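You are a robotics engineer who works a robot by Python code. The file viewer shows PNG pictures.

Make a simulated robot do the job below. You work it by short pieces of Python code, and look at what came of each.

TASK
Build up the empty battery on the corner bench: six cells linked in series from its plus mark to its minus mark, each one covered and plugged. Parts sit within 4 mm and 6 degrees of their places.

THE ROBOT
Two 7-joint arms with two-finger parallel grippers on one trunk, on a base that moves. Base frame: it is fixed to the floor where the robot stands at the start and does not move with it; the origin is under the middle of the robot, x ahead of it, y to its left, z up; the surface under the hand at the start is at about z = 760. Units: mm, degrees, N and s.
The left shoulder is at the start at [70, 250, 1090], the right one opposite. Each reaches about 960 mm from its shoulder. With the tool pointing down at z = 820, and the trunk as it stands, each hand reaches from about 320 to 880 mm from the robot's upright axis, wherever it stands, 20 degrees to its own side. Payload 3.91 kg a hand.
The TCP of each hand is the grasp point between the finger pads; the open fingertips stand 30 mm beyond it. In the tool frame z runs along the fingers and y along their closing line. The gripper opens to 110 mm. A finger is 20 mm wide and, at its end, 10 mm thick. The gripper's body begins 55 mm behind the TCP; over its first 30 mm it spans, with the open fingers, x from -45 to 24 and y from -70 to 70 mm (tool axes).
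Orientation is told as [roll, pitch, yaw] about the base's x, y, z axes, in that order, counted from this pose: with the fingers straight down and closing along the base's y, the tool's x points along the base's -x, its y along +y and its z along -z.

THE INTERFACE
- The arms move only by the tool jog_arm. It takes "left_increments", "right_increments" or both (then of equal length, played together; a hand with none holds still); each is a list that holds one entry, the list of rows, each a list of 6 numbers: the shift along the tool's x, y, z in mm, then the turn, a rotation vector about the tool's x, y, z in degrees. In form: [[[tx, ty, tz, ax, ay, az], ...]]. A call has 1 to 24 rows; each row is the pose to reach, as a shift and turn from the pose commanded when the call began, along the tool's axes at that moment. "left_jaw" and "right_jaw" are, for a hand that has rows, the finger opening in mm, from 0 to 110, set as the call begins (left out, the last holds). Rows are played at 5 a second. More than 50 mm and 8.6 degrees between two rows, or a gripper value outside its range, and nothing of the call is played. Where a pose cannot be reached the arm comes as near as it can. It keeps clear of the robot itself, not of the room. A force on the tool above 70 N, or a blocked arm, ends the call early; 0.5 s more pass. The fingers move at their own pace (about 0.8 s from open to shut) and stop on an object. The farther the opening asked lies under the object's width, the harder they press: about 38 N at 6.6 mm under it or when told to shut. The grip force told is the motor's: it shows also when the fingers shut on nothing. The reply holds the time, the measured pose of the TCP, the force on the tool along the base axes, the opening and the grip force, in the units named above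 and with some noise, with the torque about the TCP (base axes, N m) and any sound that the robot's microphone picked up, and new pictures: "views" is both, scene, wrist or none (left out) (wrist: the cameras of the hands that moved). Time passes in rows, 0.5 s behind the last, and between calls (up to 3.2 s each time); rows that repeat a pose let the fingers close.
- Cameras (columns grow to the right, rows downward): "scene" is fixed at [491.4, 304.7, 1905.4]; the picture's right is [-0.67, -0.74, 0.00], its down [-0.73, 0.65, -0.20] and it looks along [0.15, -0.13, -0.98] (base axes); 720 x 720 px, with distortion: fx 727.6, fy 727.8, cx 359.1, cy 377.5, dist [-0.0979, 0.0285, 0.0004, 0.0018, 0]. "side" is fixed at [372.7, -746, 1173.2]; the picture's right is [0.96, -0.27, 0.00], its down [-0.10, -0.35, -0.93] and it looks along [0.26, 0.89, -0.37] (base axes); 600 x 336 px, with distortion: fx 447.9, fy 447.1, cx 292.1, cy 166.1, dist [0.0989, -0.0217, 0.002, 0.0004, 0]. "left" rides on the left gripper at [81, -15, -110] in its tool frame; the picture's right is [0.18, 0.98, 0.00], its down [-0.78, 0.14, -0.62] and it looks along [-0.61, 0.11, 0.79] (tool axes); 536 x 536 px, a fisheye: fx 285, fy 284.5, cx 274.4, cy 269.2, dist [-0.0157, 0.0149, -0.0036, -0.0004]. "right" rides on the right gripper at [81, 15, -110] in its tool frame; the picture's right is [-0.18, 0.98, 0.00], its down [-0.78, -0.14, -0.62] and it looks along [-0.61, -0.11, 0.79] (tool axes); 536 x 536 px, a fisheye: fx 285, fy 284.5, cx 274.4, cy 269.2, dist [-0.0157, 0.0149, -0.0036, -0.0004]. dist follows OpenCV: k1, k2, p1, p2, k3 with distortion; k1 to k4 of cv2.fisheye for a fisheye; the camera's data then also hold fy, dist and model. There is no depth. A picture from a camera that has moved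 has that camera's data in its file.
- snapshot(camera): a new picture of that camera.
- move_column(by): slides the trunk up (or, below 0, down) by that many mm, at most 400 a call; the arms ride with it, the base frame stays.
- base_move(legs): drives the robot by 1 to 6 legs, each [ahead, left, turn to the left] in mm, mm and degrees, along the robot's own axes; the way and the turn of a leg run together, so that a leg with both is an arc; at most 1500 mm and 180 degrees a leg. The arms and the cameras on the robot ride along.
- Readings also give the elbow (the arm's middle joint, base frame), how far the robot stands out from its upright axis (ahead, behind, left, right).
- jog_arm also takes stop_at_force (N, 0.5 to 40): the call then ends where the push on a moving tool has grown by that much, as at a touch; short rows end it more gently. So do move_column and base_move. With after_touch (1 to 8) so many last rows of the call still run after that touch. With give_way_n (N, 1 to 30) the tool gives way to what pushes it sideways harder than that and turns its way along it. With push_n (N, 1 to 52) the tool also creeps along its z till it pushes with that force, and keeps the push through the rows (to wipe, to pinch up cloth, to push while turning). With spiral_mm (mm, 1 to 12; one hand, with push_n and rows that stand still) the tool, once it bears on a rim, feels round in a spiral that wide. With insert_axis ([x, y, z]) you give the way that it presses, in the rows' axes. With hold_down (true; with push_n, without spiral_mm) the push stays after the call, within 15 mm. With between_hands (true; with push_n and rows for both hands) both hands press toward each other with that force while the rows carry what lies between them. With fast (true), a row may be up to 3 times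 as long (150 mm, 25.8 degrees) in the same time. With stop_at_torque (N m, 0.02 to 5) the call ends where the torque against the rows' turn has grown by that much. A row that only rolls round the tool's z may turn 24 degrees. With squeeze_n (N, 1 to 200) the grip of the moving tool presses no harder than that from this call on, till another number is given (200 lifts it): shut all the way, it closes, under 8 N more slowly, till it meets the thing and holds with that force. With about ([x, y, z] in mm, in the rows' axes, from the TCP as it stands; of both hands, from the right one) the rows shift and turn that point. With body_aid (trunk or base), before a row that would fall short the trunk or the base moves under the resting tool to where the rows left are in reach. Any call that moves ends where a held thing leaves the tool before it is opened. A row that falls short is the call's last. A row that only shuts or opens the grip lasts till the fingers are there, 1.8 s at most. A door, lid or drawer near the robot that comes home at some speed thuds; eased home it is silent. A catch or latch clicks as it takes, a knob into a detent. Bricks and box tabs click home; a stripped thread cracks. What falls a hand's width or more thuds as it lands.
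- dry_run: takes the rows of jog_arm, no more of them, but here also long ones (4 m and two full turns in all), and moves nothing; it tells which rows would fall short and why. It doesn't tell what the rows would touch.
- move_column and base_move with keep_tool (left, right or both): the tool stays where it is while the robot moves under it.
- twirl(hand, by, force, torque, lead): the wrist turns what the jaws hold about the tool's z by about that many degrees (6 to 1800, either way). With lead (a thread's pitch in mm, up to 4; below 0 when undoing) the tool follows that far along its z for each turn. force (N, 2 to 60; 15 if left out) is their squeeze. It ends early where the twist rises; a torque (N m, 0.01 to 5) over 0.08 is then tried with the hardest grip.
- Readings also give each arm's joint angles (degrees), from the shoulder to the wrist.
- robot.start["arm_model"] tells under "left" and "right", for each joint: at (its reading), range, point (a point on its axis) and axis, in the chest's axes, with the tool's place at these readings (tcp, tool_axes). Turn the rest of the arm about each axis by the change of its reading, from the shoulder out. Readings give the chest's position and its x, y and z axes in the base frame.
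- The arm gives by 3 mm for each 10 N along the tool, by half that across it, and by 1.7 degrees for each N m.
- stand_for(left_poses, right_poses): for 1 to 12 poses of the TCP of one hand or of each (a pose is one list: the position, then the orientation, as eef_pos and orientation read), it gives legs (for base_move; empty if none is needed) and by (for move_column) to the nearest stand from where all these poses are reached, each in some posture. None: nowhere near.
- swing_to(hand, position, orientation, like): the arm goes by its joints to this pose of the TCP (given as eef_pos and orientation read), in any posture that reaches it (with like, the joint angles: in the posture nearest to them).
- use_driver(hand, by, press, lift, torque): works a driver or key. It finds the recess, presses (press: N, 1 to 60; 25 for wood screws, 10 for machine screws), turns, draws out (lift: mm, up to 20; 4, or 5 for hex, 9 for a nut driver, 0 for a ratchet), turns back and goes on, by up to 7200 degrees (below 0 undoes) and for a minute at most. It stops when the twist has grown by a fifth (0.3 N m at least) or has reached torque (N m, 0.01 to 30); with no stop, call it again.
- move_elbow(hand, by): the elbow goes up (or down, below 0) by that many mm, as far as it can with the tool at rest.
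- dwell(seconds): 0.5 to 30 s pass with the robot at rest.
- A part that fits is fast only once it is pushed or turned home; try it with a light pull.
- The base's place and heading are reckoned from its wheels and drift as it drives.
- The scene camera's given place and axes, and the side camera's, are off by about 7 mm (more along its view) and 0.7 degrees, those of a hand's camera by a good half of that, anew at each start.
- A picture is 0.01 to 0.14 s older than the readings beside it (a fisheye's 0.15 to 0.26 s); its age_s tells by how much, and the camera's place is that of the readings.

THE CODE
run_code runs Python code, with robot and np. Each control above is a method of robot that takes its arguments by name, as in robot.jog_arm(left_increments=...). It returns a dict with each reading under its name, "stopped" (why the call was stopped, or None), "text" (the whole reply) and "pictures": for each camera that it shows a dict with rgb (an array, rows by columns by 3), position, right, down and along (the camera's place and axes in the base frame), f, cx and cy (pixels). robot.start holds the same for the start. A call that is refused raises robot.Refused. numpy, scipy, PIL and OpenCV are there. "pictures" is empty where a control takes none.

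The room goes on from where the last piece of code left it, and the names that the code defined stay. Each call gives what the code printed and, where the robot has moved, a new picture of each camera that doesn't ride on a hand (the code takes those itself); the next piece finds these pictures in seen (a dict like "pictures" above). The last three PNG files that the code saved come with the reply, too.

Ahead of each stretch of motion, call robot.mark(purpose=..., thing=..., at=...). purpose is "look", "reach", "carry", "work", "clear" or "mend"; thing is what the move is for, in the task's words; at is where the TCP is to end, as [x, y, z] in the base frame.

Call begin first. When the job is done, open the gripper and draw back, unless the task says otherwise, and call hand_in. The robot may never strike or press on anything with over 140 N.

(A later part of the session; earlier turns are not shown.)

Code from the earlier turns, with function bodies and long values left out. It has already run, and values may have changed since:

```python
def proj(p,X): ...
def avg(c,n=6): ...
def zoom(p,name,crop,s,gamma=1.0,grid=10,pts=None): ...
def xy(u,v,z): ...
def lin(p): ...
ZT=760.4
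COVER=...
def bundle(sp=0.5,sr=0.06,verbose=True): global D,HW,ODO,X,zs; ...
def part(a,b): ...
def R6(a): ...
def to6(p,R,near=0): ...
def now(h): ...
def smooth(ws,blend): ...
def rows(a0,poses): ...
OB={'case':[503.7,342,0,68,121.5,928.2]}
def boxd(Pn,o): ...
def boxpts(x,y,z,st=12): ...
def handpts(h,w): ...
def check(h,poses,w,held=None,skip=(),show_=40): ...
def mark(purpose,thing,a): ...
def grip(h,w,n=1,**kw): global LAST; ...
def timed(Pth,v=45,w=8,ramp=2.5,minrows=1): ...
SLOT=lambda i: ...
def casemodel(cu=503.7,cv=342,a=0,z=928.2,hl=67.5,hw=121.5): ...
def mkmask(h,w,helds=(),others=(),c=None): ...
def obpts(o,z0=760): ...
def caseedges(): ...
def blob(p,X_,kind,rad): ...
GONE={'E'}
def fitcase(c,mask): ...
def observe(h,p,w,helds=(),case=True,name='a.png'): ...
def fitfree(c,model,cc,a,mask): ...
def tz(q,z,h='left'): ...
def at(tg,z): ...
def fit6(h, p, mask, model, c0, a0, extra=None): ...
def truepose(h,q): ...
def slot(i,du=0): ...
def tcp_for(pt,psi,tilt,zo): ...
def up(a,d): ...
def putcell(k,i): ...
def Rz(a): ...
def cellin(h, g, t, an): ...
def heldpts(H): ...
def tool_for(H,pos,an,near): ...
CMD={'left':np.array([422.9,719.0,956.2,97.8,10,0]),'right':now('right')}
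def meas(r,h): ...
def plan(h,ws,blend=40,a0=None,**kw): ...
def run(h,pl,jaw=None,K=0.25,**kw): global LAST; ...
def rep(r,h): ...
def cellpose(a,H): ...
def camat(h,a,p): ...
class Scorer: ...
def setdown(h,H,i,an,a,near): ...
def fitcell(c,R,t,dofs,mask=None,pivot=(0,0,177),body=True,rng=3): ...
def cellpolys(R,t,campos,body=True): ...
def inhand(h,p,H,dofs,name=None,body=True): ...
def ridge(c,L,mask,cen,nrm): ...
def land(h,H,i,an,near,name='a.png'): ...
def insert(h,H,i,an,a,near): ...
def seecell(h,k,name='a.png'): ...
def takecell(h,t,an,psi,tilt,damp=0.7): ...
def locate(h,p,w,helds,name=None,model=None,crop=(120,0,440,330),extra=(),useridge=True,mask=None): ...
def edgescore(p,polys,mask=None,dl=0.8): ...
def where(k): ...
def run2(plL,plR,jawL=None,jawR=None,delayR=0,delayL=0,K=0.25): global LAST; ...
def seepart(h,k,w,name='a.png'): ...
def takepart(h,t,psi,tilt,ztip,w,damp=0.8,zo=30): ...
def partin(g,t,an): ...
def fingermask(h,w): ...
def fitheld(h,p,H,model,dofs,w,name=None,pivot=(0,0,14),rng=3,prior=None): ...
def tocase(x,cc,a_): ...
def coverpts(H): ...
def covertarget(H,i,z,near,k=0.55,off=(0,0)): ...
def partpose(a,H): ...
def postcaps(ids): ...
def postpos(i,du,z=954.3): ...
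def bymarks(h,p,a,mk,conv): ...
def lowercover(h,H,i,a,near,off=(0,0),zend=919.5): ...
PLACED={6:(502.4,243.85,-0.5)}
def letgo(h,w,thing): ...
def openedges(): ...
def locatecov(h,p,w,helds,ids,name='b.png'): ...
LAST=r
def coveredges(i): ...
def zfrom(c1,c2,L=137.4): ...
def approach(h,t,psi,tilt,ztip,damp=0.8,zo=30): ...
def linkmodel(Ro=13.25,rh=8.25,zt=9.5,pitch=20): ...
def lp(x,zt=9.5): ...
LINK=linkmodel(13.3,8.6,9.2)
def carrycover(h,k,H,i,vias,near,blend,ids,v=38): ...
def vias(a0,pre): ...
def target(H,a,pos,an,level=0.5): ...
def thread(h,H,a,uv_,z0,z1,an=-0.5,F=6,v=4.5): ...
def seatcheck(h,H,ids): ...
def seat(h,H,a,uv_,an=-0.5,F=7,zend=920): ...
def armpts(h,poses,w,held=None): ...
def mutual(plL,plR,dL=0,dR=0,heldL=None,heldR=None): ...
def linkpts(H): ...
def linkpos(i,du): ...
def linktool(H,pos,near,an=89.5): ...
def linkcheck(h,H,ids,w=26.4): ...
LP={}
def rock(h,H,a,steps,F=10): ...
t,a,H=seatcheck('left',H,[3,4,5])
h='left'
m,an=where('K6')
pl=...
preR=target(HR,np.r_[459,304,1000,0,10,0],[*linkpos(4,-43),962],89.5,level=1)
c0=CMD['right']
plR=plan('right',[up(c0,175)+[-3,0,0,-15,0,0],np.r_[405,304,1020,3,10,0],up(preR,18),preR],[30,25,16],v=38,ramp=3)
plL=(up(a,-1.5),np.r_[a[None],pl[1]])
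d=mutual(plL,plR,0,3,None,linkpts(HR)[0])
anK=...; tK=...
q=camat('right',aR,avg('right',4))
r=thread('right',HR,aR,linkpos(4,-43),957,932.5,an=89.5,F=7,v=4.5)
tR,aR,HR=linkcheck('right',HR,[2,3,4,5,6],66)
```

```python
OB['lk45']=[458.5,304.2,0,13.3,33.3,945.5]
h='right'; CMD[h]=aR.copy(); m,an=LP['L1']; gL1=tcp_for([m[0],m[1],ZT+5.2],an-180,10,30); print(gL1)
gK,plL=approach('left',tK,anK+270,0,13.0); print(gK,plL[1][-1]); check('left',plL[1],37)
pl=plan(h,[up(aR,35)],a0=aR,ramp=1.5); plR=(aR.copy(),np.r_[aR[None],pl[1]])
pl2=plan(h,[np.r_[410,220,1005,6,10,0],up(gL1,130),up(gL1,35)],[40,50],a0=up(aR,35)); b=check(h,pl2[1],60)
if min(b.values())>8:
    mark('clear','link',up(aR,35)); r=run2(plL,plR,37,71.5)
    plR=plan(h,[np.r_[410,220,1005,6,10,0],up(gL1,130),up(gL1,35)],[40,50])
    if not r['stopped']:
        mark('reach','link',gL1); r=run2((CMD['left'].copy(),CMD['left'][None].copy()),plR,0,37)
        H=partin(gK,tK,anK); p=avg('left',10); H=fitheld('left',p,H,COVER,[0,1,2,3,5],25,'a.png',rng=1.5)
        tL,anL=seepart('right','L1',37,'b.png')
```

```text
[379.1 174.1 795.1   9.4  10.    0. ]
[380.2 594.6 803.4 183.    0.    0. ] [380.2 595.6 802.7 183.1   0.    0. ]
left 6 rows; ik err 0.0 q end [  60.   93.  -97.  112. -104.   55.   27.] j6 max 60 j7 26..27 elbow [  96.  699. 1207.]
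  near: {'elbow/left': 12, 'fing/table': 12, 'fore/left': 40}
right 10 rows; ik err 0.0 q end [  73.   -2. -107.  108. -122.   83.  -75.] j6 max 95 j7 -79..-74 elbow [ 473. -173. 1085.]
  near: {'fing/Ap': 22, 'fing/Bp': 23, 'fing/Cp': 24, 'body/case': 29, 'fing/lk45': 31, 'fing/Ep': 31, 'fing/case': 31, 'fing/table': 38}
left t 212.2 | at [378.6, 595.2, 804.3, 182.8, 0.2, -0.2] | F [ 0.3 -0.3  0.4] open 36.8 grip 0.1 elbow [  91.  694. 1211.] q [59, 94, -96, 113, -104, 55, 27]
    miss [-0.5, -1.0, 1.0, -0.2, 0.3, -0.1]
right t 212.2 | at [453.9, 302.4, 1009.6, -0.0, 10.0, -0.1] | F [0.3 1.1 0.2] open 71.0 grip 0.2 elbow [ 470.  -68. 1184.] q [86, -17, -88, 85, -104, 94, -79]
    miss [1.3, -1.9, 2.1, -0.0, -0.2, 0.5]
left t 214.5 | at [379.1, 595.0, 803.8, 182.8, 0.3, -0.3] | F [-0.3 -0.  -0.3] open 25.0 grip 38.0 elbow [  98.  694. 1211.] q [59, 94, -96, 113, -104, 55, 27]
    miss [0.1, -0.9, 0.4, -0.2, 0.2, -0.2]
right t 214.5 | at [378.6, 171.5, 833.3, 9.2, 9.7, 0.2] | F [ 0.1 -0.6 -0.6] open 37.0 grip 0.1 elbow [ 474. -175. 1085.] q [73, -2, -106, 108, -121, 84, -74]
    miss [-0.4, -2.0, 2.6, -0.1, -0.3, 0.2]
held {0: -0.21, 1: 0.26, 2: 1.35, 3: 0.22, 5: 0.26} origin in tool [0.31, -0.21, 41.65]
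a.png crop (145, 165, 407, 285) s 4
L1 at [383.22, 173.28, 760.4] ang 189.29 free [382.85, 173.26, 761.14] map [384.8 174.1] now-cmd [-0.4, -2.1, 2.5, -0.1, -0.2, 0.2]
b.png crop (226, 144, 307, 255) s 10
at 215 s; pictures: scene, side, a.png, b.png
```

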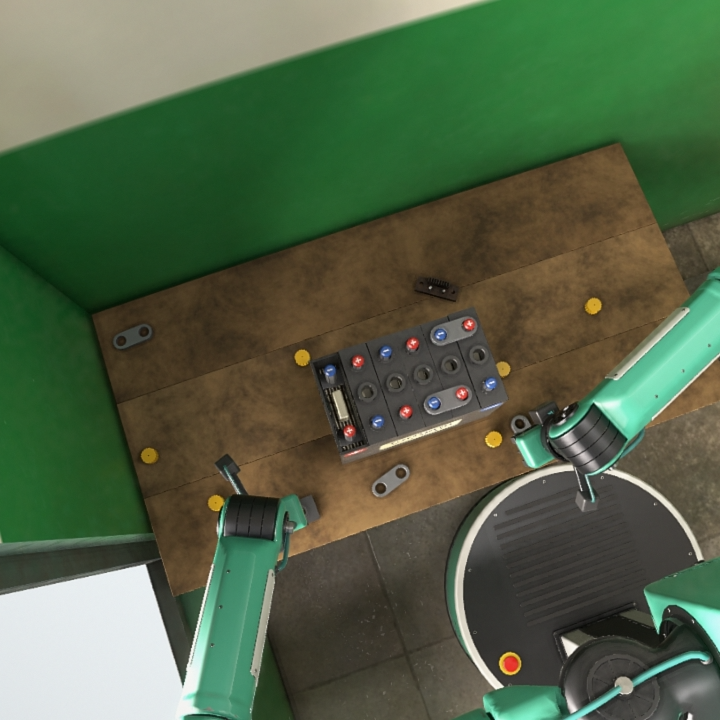

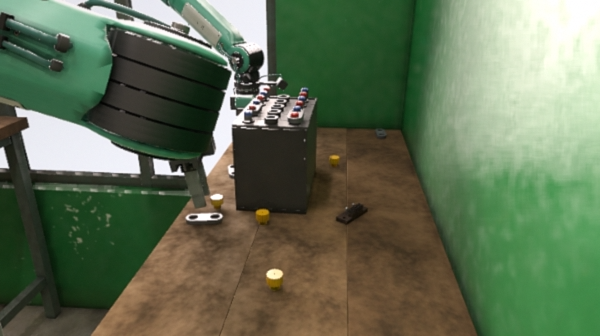

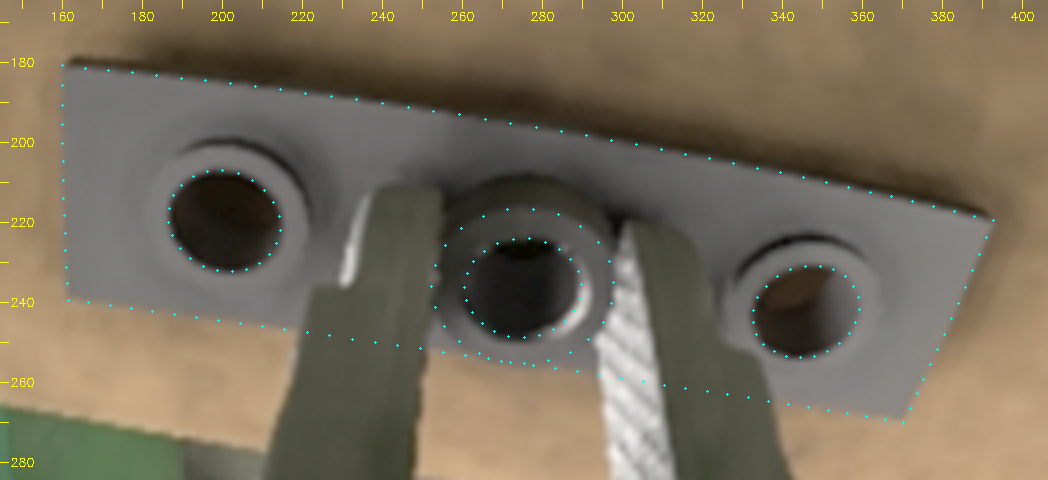

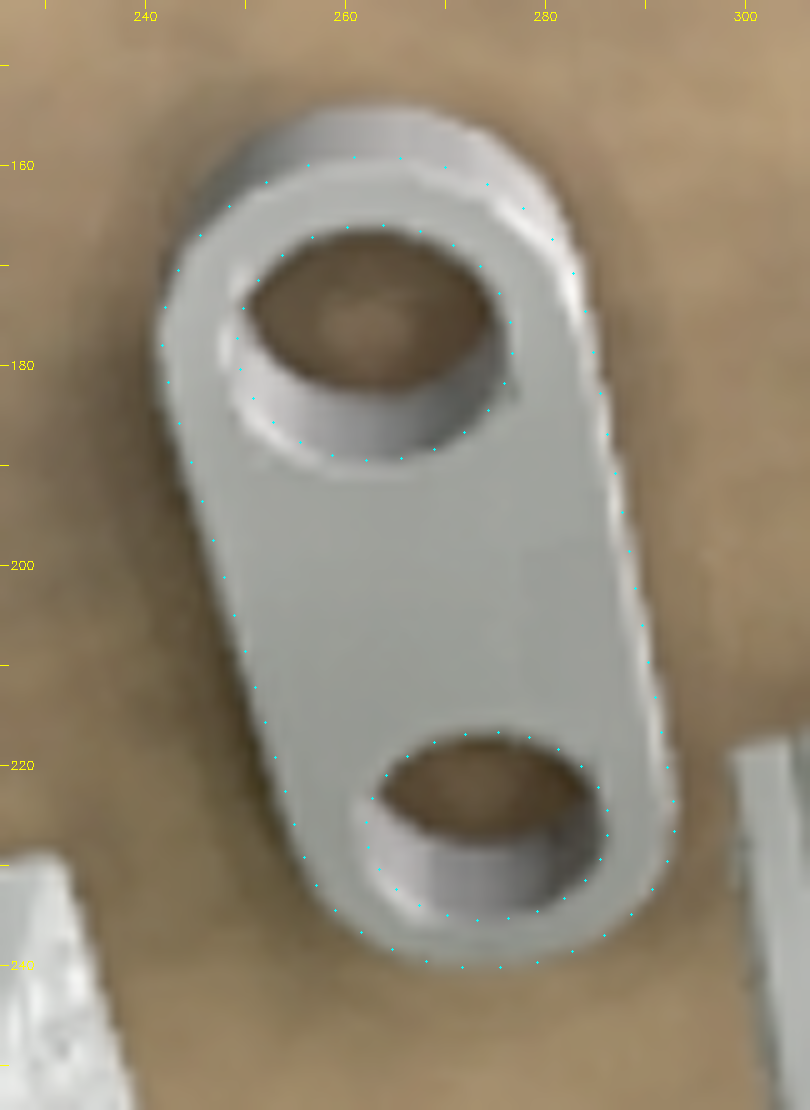

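```python
def approach(h,t,psi,tilt,ztip,damp=0.9,zo=30):
    a0=np.mean([now(h) for i in range(5)],0); g=tcp_for([t[0],t[1],ZT+ztip],psi,tilt,zo)
    d=g-a0; d[[0,1,3]]*=damp; d[4:]=g[4:]-CMD[h][4:]
    return g,plan(h,[CMD[h]+d],ramp=3,v=20)
gL1,plR=approach('right',tL,anL-180,10,5.4); print(gL1,plR[1][-1]); check('right',plR[1],37)
h='left'; c0=CMD[h]; pre=target(H,np.r_[502,444,1000,90,0,0],[502.7,443.8,963],-0.5,level=1); print(pre)
plL=plan(h,[up(c0,150)+[8,0,0,-15,0,0],np.r_[440,530,pre[2]+24,130,0,0],up(pre,20),pre],[40,40,18],v=38,ramp=3)
b=check(h,plL[1],25,np.concatenate(coverpts(H))); d=mutual(plL,plR,0,0,np.concatenate(coverpts(H)))
if d>40 and min(v for k,v in b.items() if k[1]!='table')>6:
    GONE.add('K6'); mark('carry','cover',up(pre,-39)); r=run2(plL,plR,None,37)
    if not r['stopped']: t,a,H=seatcheck(h,H,[2,3,4])
```

```text
[378.1 172.4 795.3   9.3  10.    0. ] [378.5 174.4 792.8   9.4  10.    0. ]
right 6 rows; ik err 0.0 q end [  70.   -2. -110.  104. -125.   80.  -75.] j6 max 83 j7 -75..-75 elbow [ 466. -171. 1066.]
  near: {'fing/table': 1, 'body/case': 30}
[ 502.5  444.  1004.6   89.2    0.2   -0. ]
left 18 rows; ik err 0.0 q end [ 74.  75. -75. 118. -93.  92. -48.] j6 max 94 j7 -48..26 elbow [ 217.  679. 1181.]
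  near: {'held/table': 7, 'held/Dp': 8, 'elbow/left': 12, 'held/Fp': 15, 'fing/table': 19, 'fing/Dp': 20, 'fing/Fp': 30, 'held/case': 35}
between arms [303, 304, 306, 299, 293, 290, 281, 271, 263, 256, 248, 239, 231, 223, 217, 213, 201, 198, 198]
left t 216.3 | at [390.1, 591.0, 947.6, 165.0, -0.2, -0.2] | F [0.9 0.2 0.1] open 0.1 grip 29.5 elbow [  46.  695. 1234.] q [70, 101, -85, 121, -94, 75, 6]
    ['stopped in row 7 (left hand): the held thing left the tool; the commanded pose is now the measured one']
    miss [-111.4, 146.0, -57.5, 75.7, -0.4, -0.2]
right t 216.3 | at [378.0, 172.9, 796.9, 9.3, 9.7, 0.2] | F [-0.8  0.2  0.8] open 37.0 grip 0.0 elbow [ 470. -174. 1069.] q [70, -2, -110, 105, -125, 80, -74]
    ['stopped in row 7 (left hand): the held thing left the tool; the commanded pose is now the measured one']
    miss [-0.2, -1.4, 3.2, -0.1, -0.4, 0.2]
at 216 s; pictures: scene, side
```

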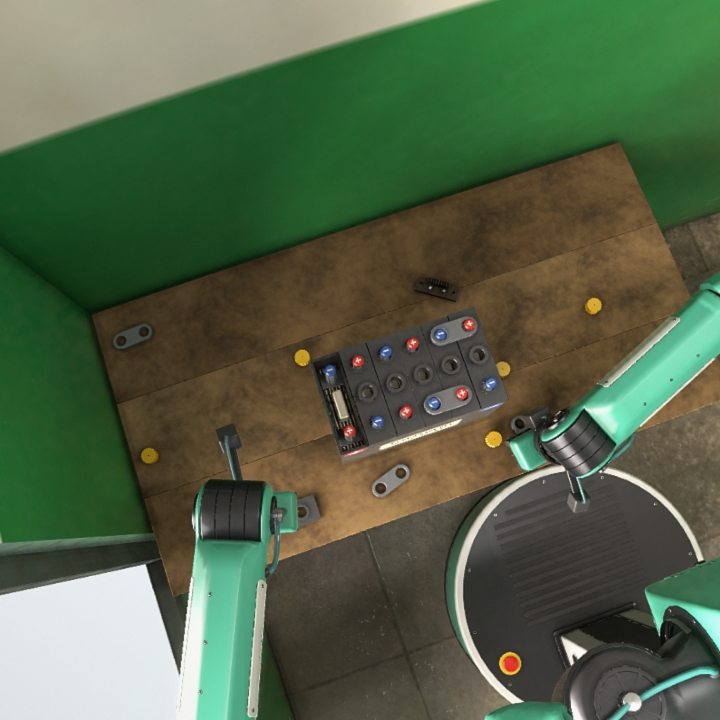

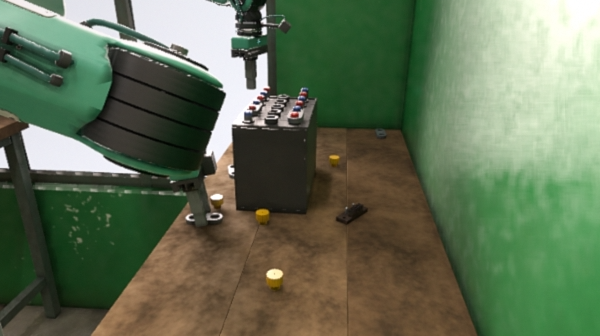

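```python
GONE.discard('K6'); print(LAST['text'][:900]); print(tK,anK)
tK2,anK2=seepart('left','K6',0)
zoom(avg('left',6),'b.png',(0,0,536,536),2,0.7,50)
HR=partin(now('right'),tL,anL); p=avg('right',10); HR=fitheld('right',p,HR,LINK,[0,1,2,5],37,'c.png',pivot=(0,0,5),rng=1.5)
```

```text
time: 216.3
left_eef_pos: [593.0, 385.9, 946.6]
left_orientation: [0.2, 0.2, 141.7]
left_force: [0.9, -0.2, 0.1]
left_torque: [-0.02, -0.03, -0.05]
left_opening: 0.1
left_gripper_force: 29.5
left_joint angles: [70.1, 101.2, -85.0, 120.6, -94.2, 75.3, 5.5]
left_elbow: [317.1, 620.0, 1233.7]
right_eef_pos: [416.2, 9.2, 795.2]
right_orientation: [-0.2, -9.6, -14.0]
right_force: [-0.7, 0.5, 0.8]
right_torque: [0.02, 0.0, 0.03]
right_opening: 37.0
right_gripper_force: 0.0
right_joint angles: [69.8, -2.1, -109.9, 105.0, -124.6, 80.5, -74.5]
right_elbow: [363.0, -345.6, 1069.2]
left joints allow a turn about the tool's z of: [170.0, -160.0]
right joints allow a turn about the tool's z of: [280.0, -110.0]
trunk travel left (down, up): [-648.0, 292.0]
robot x, y, heading: [45.3, 33.7, -23.7]
stands out: [525.0, 290.0, 717.0, 309.0]
chest position: [47.2, 34.9, 1212.7]
chest axes: [[0.9156, -0.402
[380.2 594.6 760.4] -86.97093580993291
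K6 at [380.09, 595.22, 760.4] ang -88.93 free [380.45, 595.17, 761.65] map [381.4 595. ] now-cmd [-0.9, 1.0, 0.5, -0.0, 0.0, -0.0]
a.png crop (188, 132, 350, 208) s 8
held {0: -0.69, 1: -1.01, 2: 1.06, 5: 1.15} origin in tool [0.12, 0.68, 35.88]
c.png crop (220, 178, 312, 294) s 10
at 216 s; pictures: a.png, b.png, c.png
```

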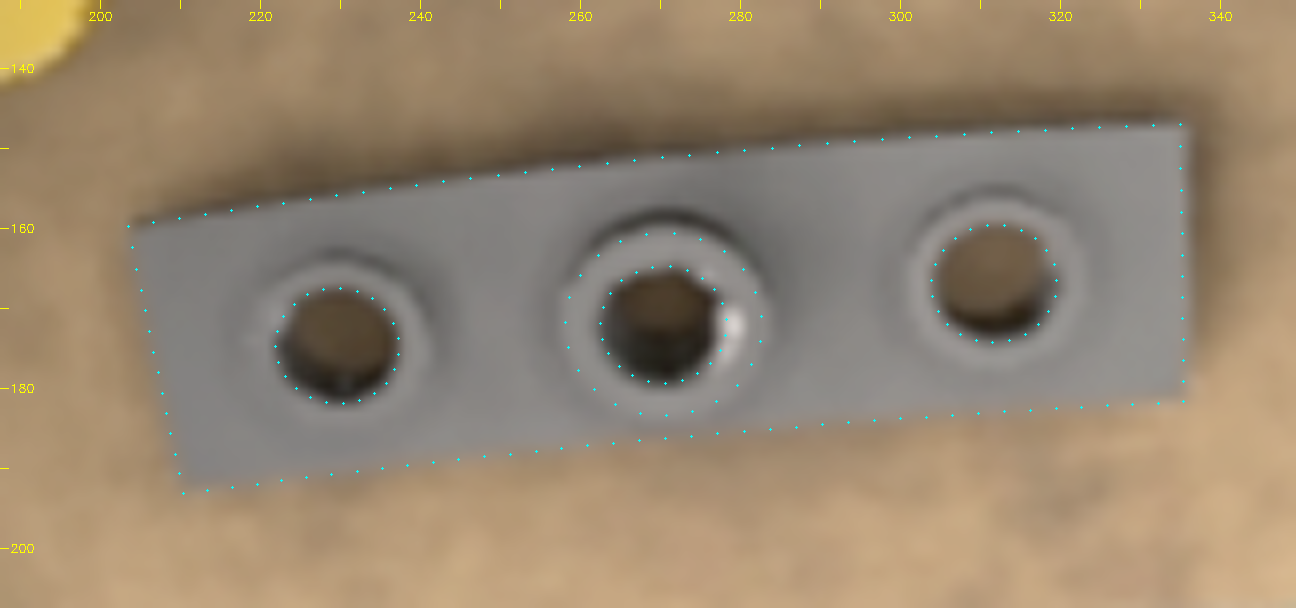

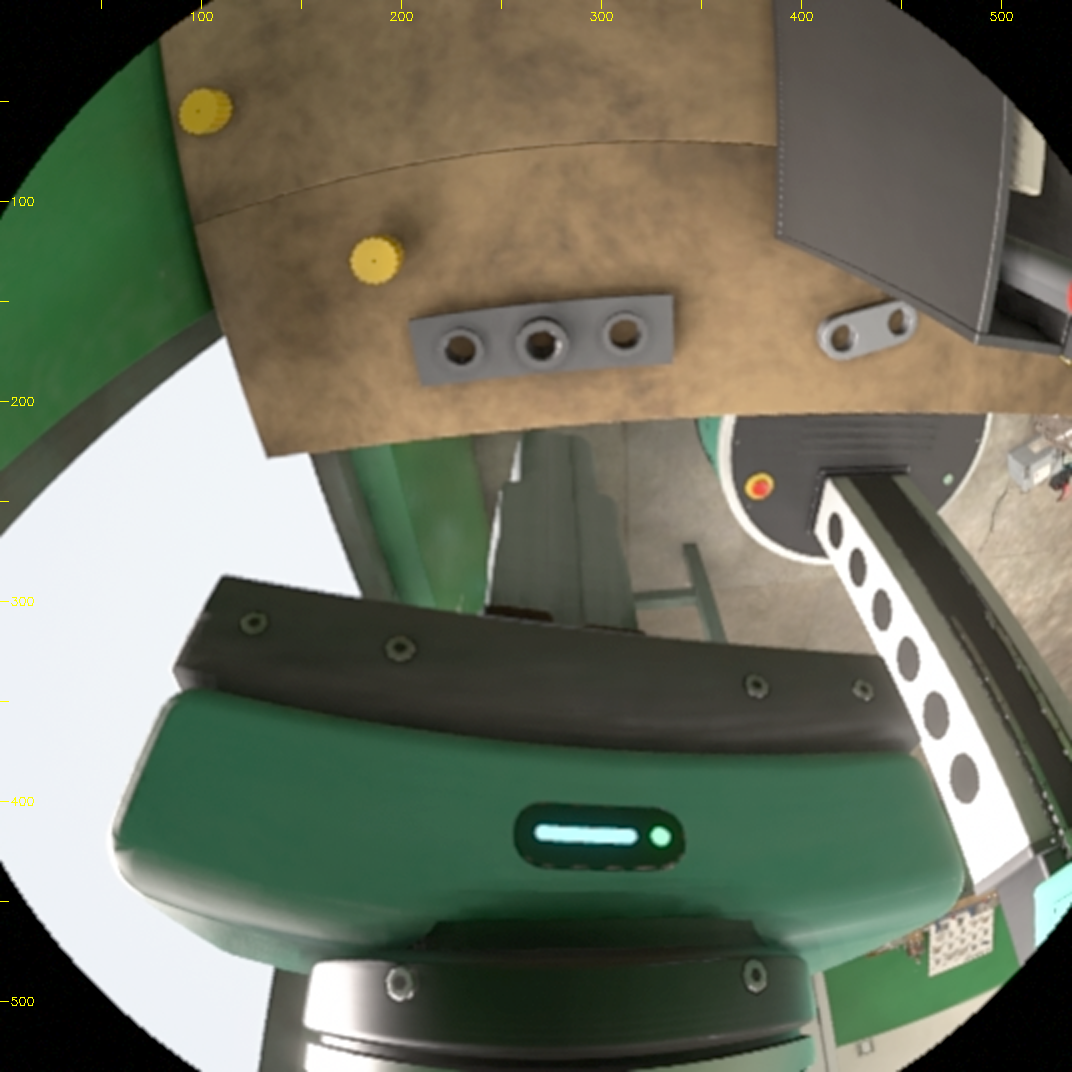

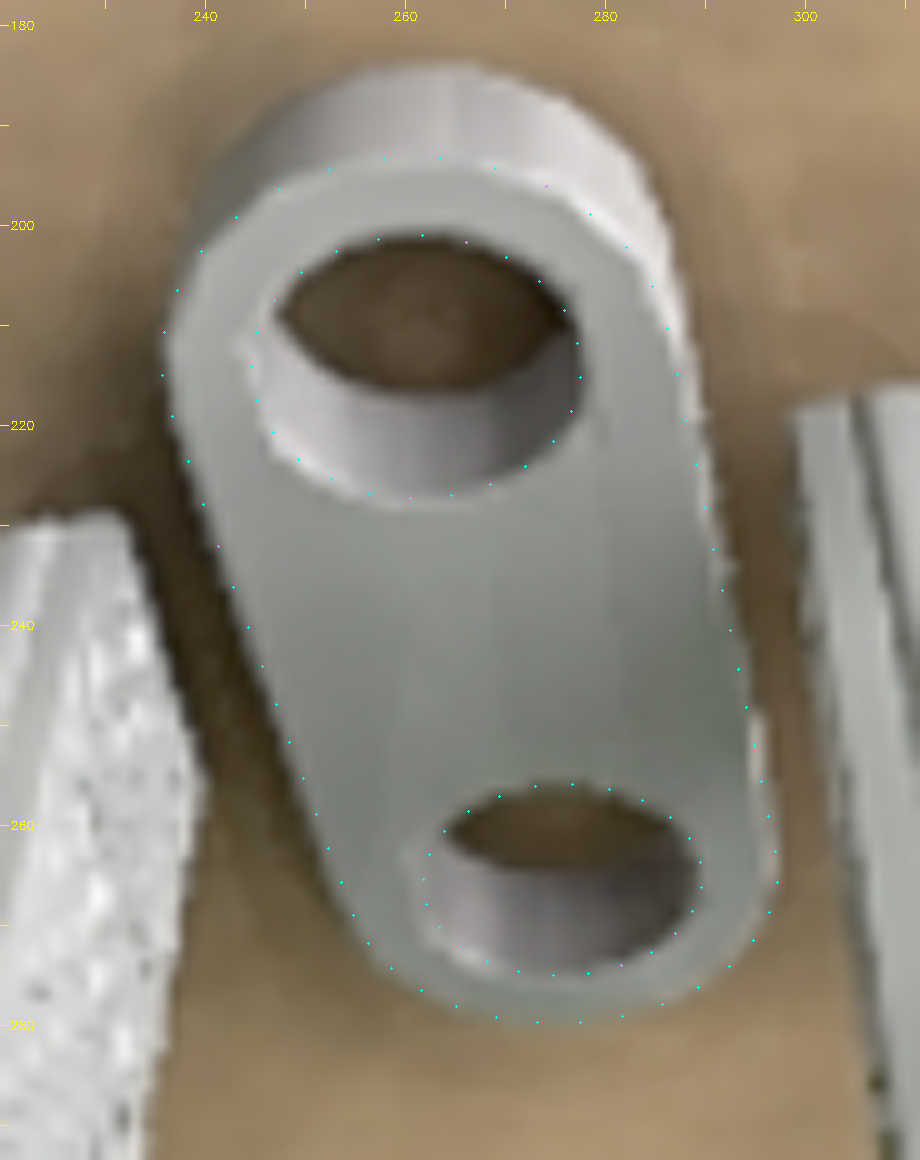

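```python
h='left'; gK=tcp_for([tK2[0],tK2[1],ZT+13],anK2+270,0,30)
plL=plan(h,[up(gK,100),up(gK,35)],40); check(h,plL[1],37)
c0=CMD['right'].copy(); plR=(c0,np.array([c0+[0,.5,-.6,0,0,0]]))
mark('mend','cover',gK); r=run2(plL,plR,37,37)
tK,anK=seepart(h,'K6',37)
gK,plL=approach(h,tK,anK+270,0,12.6); print(gK,plL[1][-1])
```

```text
left 7 rows; ik err 0.0 q end [  63.   96.  -96.  115. -102.   60.   24.] j6 max 75 j7 7..24 elbow [  80.  699. 1219.]
  near: {'elbow/left': 12, 'fore/left': 40}
left t 217.9 | at [380.8, 595.7, 839.4, 181.0, 0.0, 0.0] | F [-0.8  0.1 -0.4] open 37.1 grip 0.1 elbow [  80.  698. 1221.] q [61, 96, -94, 115, -102, 59, 24]
    miss [0.8, -0.1, 0.9, -0.1, 0.0, -0.0]
right t 217.9 | at [378.9, 173.5, 795.1, 9.2, 9.7, 0.1] | F [-1.1  0.3 -0.2] open 37.0 grip 0.1 elbow [ 468. -173. 1069.] q [70, -2, -110, 105, -125, 80, -74]
    miss [-0.3, -0.1, -1.0, -0.0, -0.0, -0.0]
K6 at [380.66, 593.08, 760.4] ang -88.95 free [381.09, 593.2, 761.54] map [381.4 595. ] now-cmd [0.5, 0.5, 0.8, -0.0, 0.0, 0.0]
a.png crop (166, 147, 392, 256) s 5
[380.7 593.1 803.  181.1   0.    0. ] [380.2 592.9 802.2 181.1   0.    0. ]
at 218 s; pictures: scene, side, a.png
```

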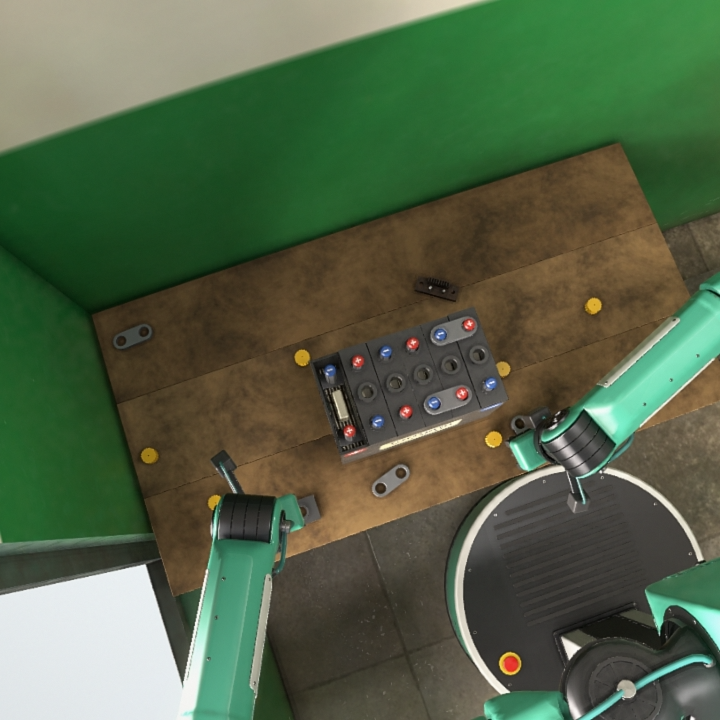

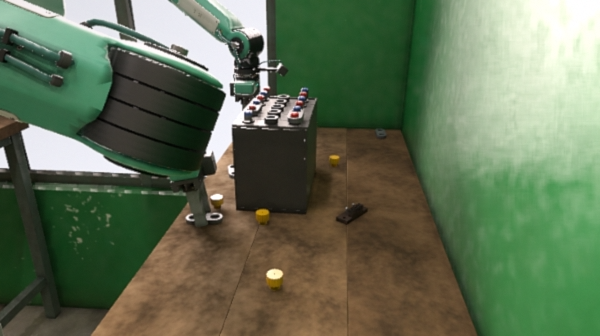

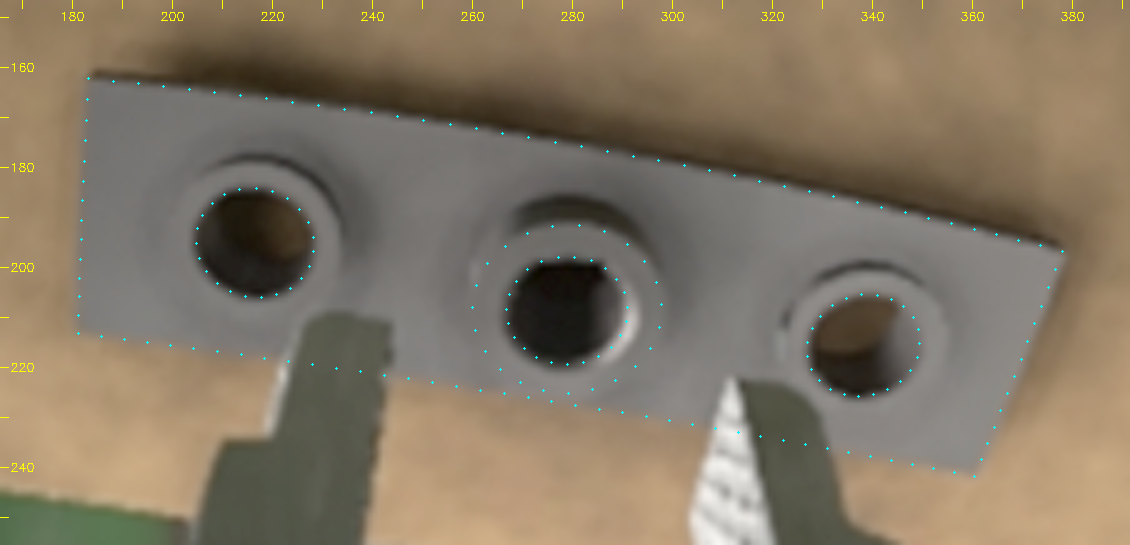

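```python
r=run2(plL,(CMD['right'].copy(),CMD['right'][None].copy()),37,0)
r=grip('left',0,2)
H=partin(gK,tK,anK); p=avg('left',10); H=fitheld('left',p,H,COVER,[0,1,2,3,5],25,None,rng=1.5)
p=avg('right',10); HR=fitheld('right',p,HR,LINK,[0,1,2,5],26.4,'c.png',pivot=(0,0,5),rng=1.5)
h='left'; mark('carry','cover',up(pre,-39))
r=run(h,plan(h,[up(CMD[h],30)],v=15,ramp=1.5))
p=avg(h,8); H=fitheld(h,p,H,COVER,[0,1,2,3,5],25,'a.png',rng=1.5)
```

```text
left t 219.4 | at [381.0, 592.2, 803.2, 181.0, 0.1, 0.0] | F [0.4 0.9 0.2] open 37.1 grip 0.0 elbow [  98.  700. 1212.] q [58, 93, -96, 113, -105, 55, 26]
    miss [1.0, -0.5, 0.5, -0.1, 0.1, -0.0]
right t 219.4 | at [379.4, 173.4, 795.2, 9.2, 9.6, 0.2] | F [-0.3  0.4  0. ] open 26.5 grip 37.8 elbow [ 467. -170. 1070.] q [70, -2, -110, 105, -125, 80, -75]
    miss [0.3, -0.2, -0.6, -0.0, -0.1, -0.0]
left t 220.2 | at [380.7, 592.4, 803.1, 181.3, 0.0, 0.3] | F [-1.3 -0.9  0.6] open 25.0 grip 37.5 elbow [  98.  700. 1212.] q [58, 93, -96, 113, -106, 55, 26]
    ['left_mean force: [-0.02, -0.26, 0.25]']
held {0: -0.03, 1: 0.81, 2: 1.53, 3: -0.45, 5: -0.4} origin in tool [0.7, -0.03, 41.07]
held {0: -1.08, 1: 1.18, 2: 0.01, 5: -1.21} origin in tool [-0.97, -0.48, 36.06]
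c.png crop (219, 180, 309, 296) s 10
left t 221.3 | at [380.7, 593.0, 832.2, 181.2, 0.1, 0.2] | F [ 0.3  0.1 -0.2] open 25.0 grip 37.7 elbow [  85.  698. 1223.] q [60, 96, -93, 115, -103, 58, 25]
    miss [0.3, -0.2, 0.2, 0.2, 0.0, 0.2]
held {0: -0.01, 1: -0.04, 2: -0.07, 3: 0.38, 5: -0.01} origin in tool [0.75, -0.04, 41.14]
a.png crop (145, 164, 408, 285) s 4
at 221 s; pictures: scene, side, c.png, a.png
```

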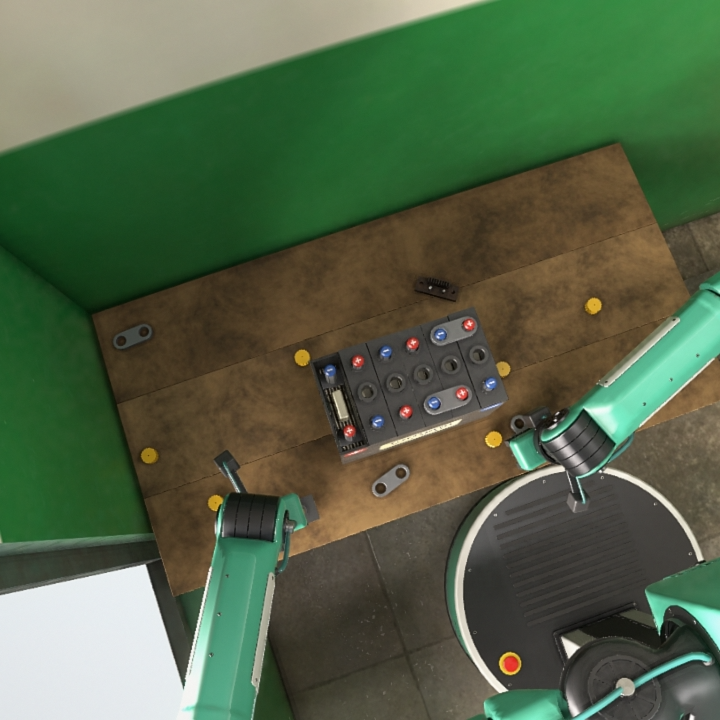

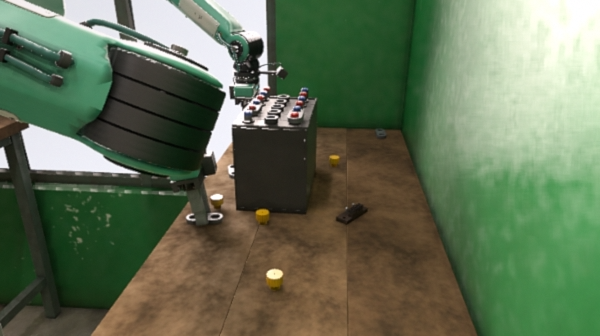

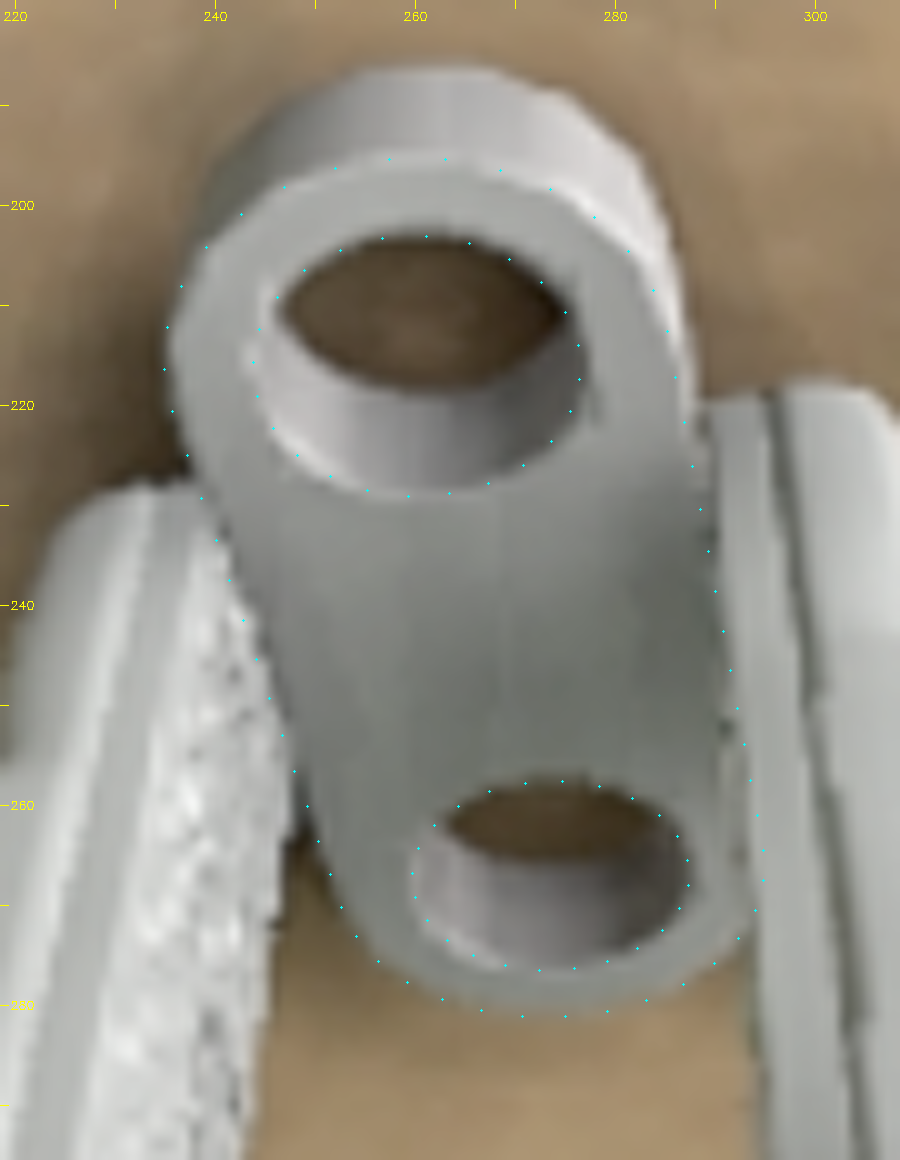

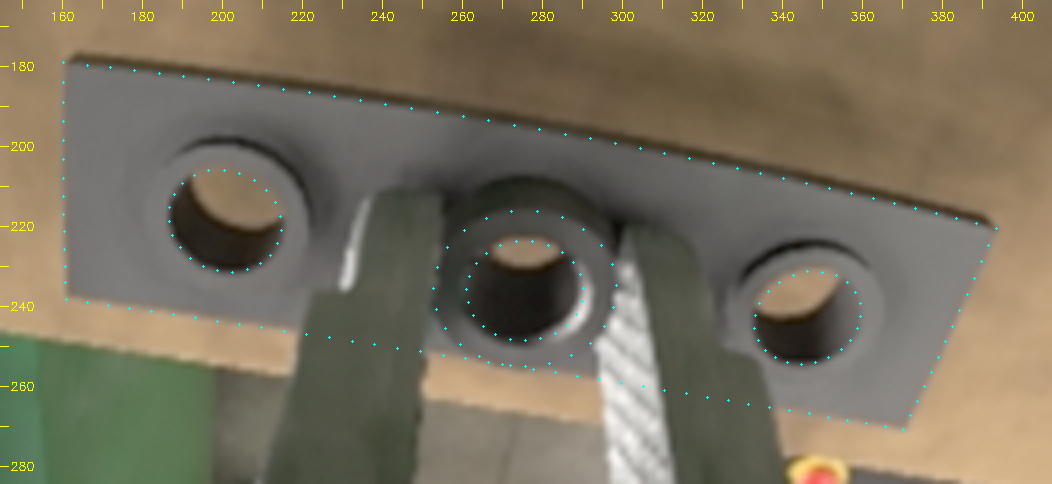

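```python
h='left'; c0=CMD[h]; pre=target(H,np.r_[502,444,1000,90,0,0],[502.5,443.6,963],-0.5,level=1); print(pre)
pl=plan(h,[up(c0,120)+[8,0,0,-15,0,0],np.r_[440,530,pre[2]+24,130,0,0],up(pre,20),pre],[40,40,18],v=36,ramp=3.5)
b=check(h,pl[1],25,np.concatenate(coverpts(H)))
if min(v for k,v in b.items() if k[1]!='table')>6:
    GONE.add('K6'); r=run(h,pl)
    if not r['stopped']: t,a,H=seatcheck(h,H,[2,3,4])
```

```text
[ 502.5  444.4 1004.1   89.9   -0.1    0. ]
left 18 rows; ik err 0.0 q end [ 73.  75. -73. 118. -94.  92. -47.] j6 max 94 j7 -47..24 elbow [ 217.  680. 1181.]
  near: {'held/Dp': 8, 'elbow/left': 12, 'held/Fp': 14, 'fing/Dp': 20, 'fing/Fp': 30, 'held/case': 35, 'held/table': 36, 'fore/left': 40}
left t 225.1 | at [504.6, 443.7, 1005.3, 89.9, 0.0, -0.0] | F [ 0.  -1.1  0.2] open 25.0 grip 38.0 elbow [ 217.  679. 1186.] q [72, 76, -73, 119, -94, 92, -47]
    miss [1.6, -0.9, 0.3, 0.0, 0.0, -0.0]
held {0: 0.24, 1: 0.09, 2: 0.21, 3: -0.73, 5: -0.09} origin in tool [0.66, 0.2, 40.93]
a.png crop (145, 164, 408, 286) s 4
true [505.33, 443.9, 1003.67, 90.61, -0.04, -0.09] vs cmd [2.5, -0.3, -0.6, 0.7, 0.0, -0.1] scores [(-340, [1.9, 0.0, -0.7]), (-340, [1.9, 0.0, -0.7]), (-340, [1.9, 0.0, -0.7])]
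b.png crop (120, 0, 440, 330) s 4
part at [505.06, 443.21, 962.74] ang -179.88 up [0.1, -0.77]
at 225 s; pictures: scene, side, a.png, b.png
```

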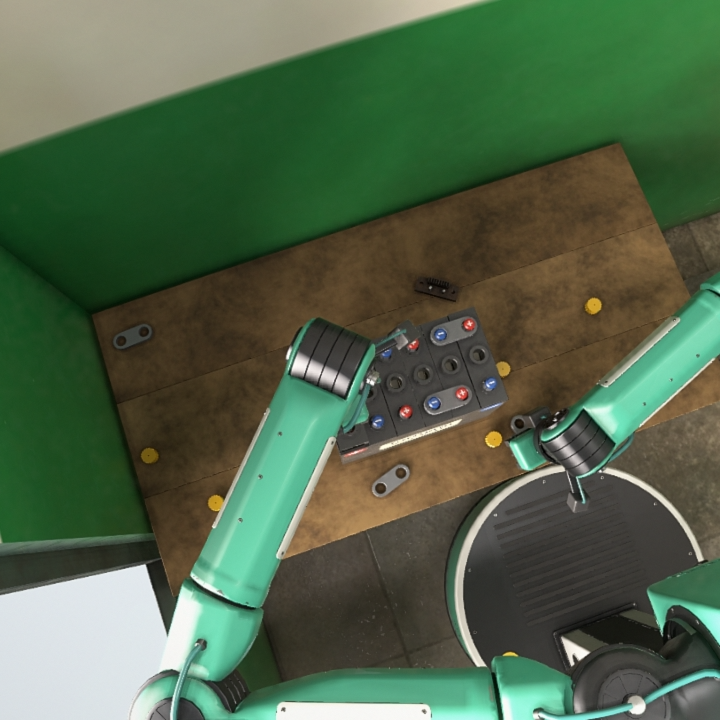

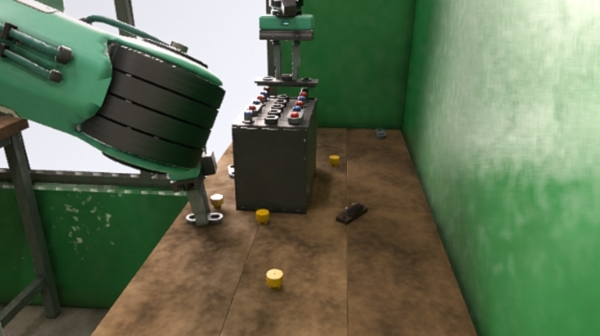

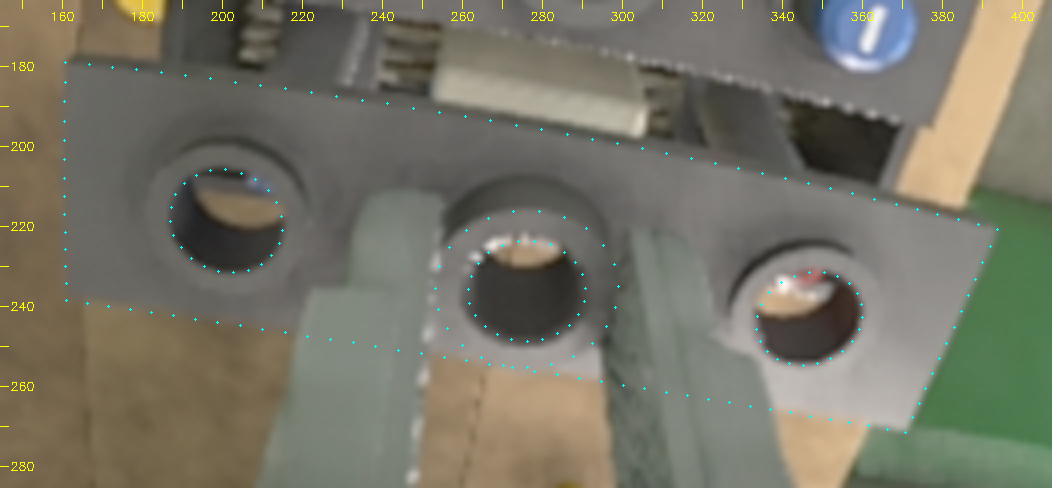

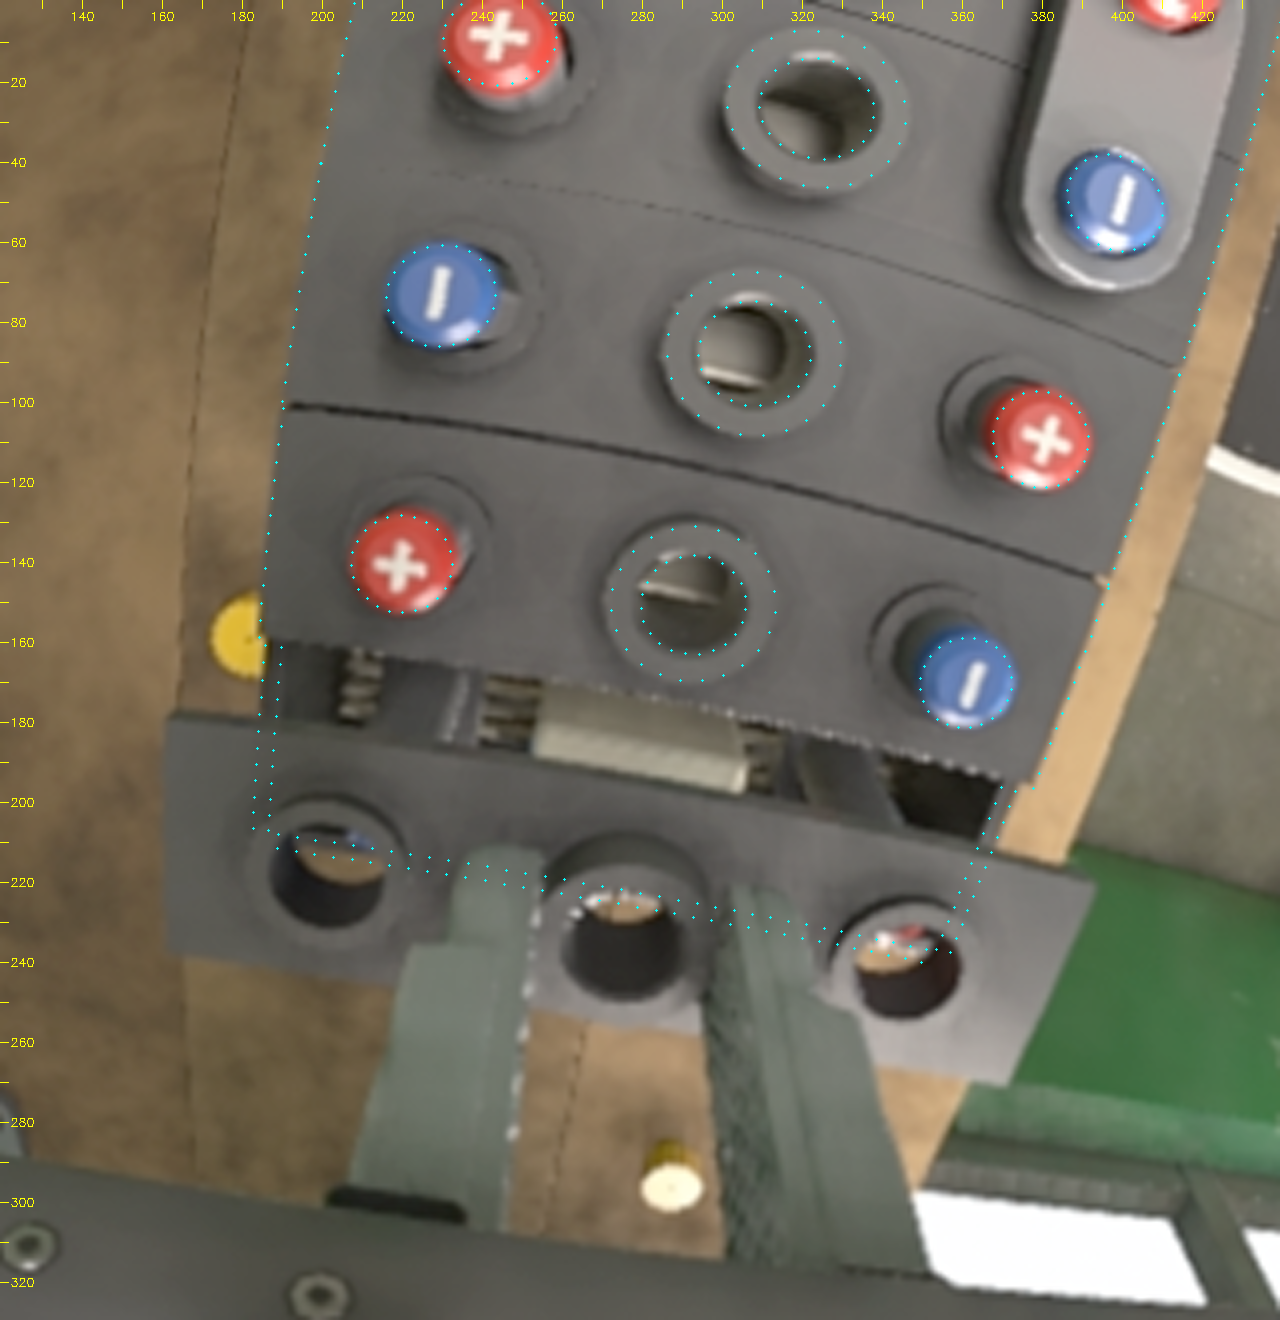

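```python
r=thread('left',H,a,(502.4,443.4),957.5,932.5)
t,a,H=seatcheck('left',H,[2,3,4])
```

```text
left t 227.6 | at [500.4, 445.1, 973.9, 89.5, -0.2, 0.3] | F [0.6 0.6 0.5] open 25.0 grip 38.2 elbow [ 210.  677. 1182.] q [69, 76, -74, 119, -97, 88, -48]
    miss [-1.6, 0.6, 0.2, -0.5, 0.2, 0.4]
held {0: 0.44, 1: 0.09, 2: 0.32, 3: -0.11, 5: 0.11} origin in tool [0.72, 0.65, 40.61]
a.png crop (146, 164, 409, 286) s 4
true [501.77, 444.76, 971.84, 89.65, -0.29, 0.08] vs cmd [-0.9, 0.4, -1.6, -0.3, 0.1, 0.1] scores [(-299, [-0.1, 0.1, -1.7]), (-299, [-0.1, 0.1, -1.7]), (-299, [-0.1, 0.1, -1.7])]
b.png crop (120, 0, 440, 330) s 4
part at [501.17, 443.84, 931.24] ang 179.27 up [-0.09, -0.63]
at 228 s; pictures: scene, side, a.png, b.png
```

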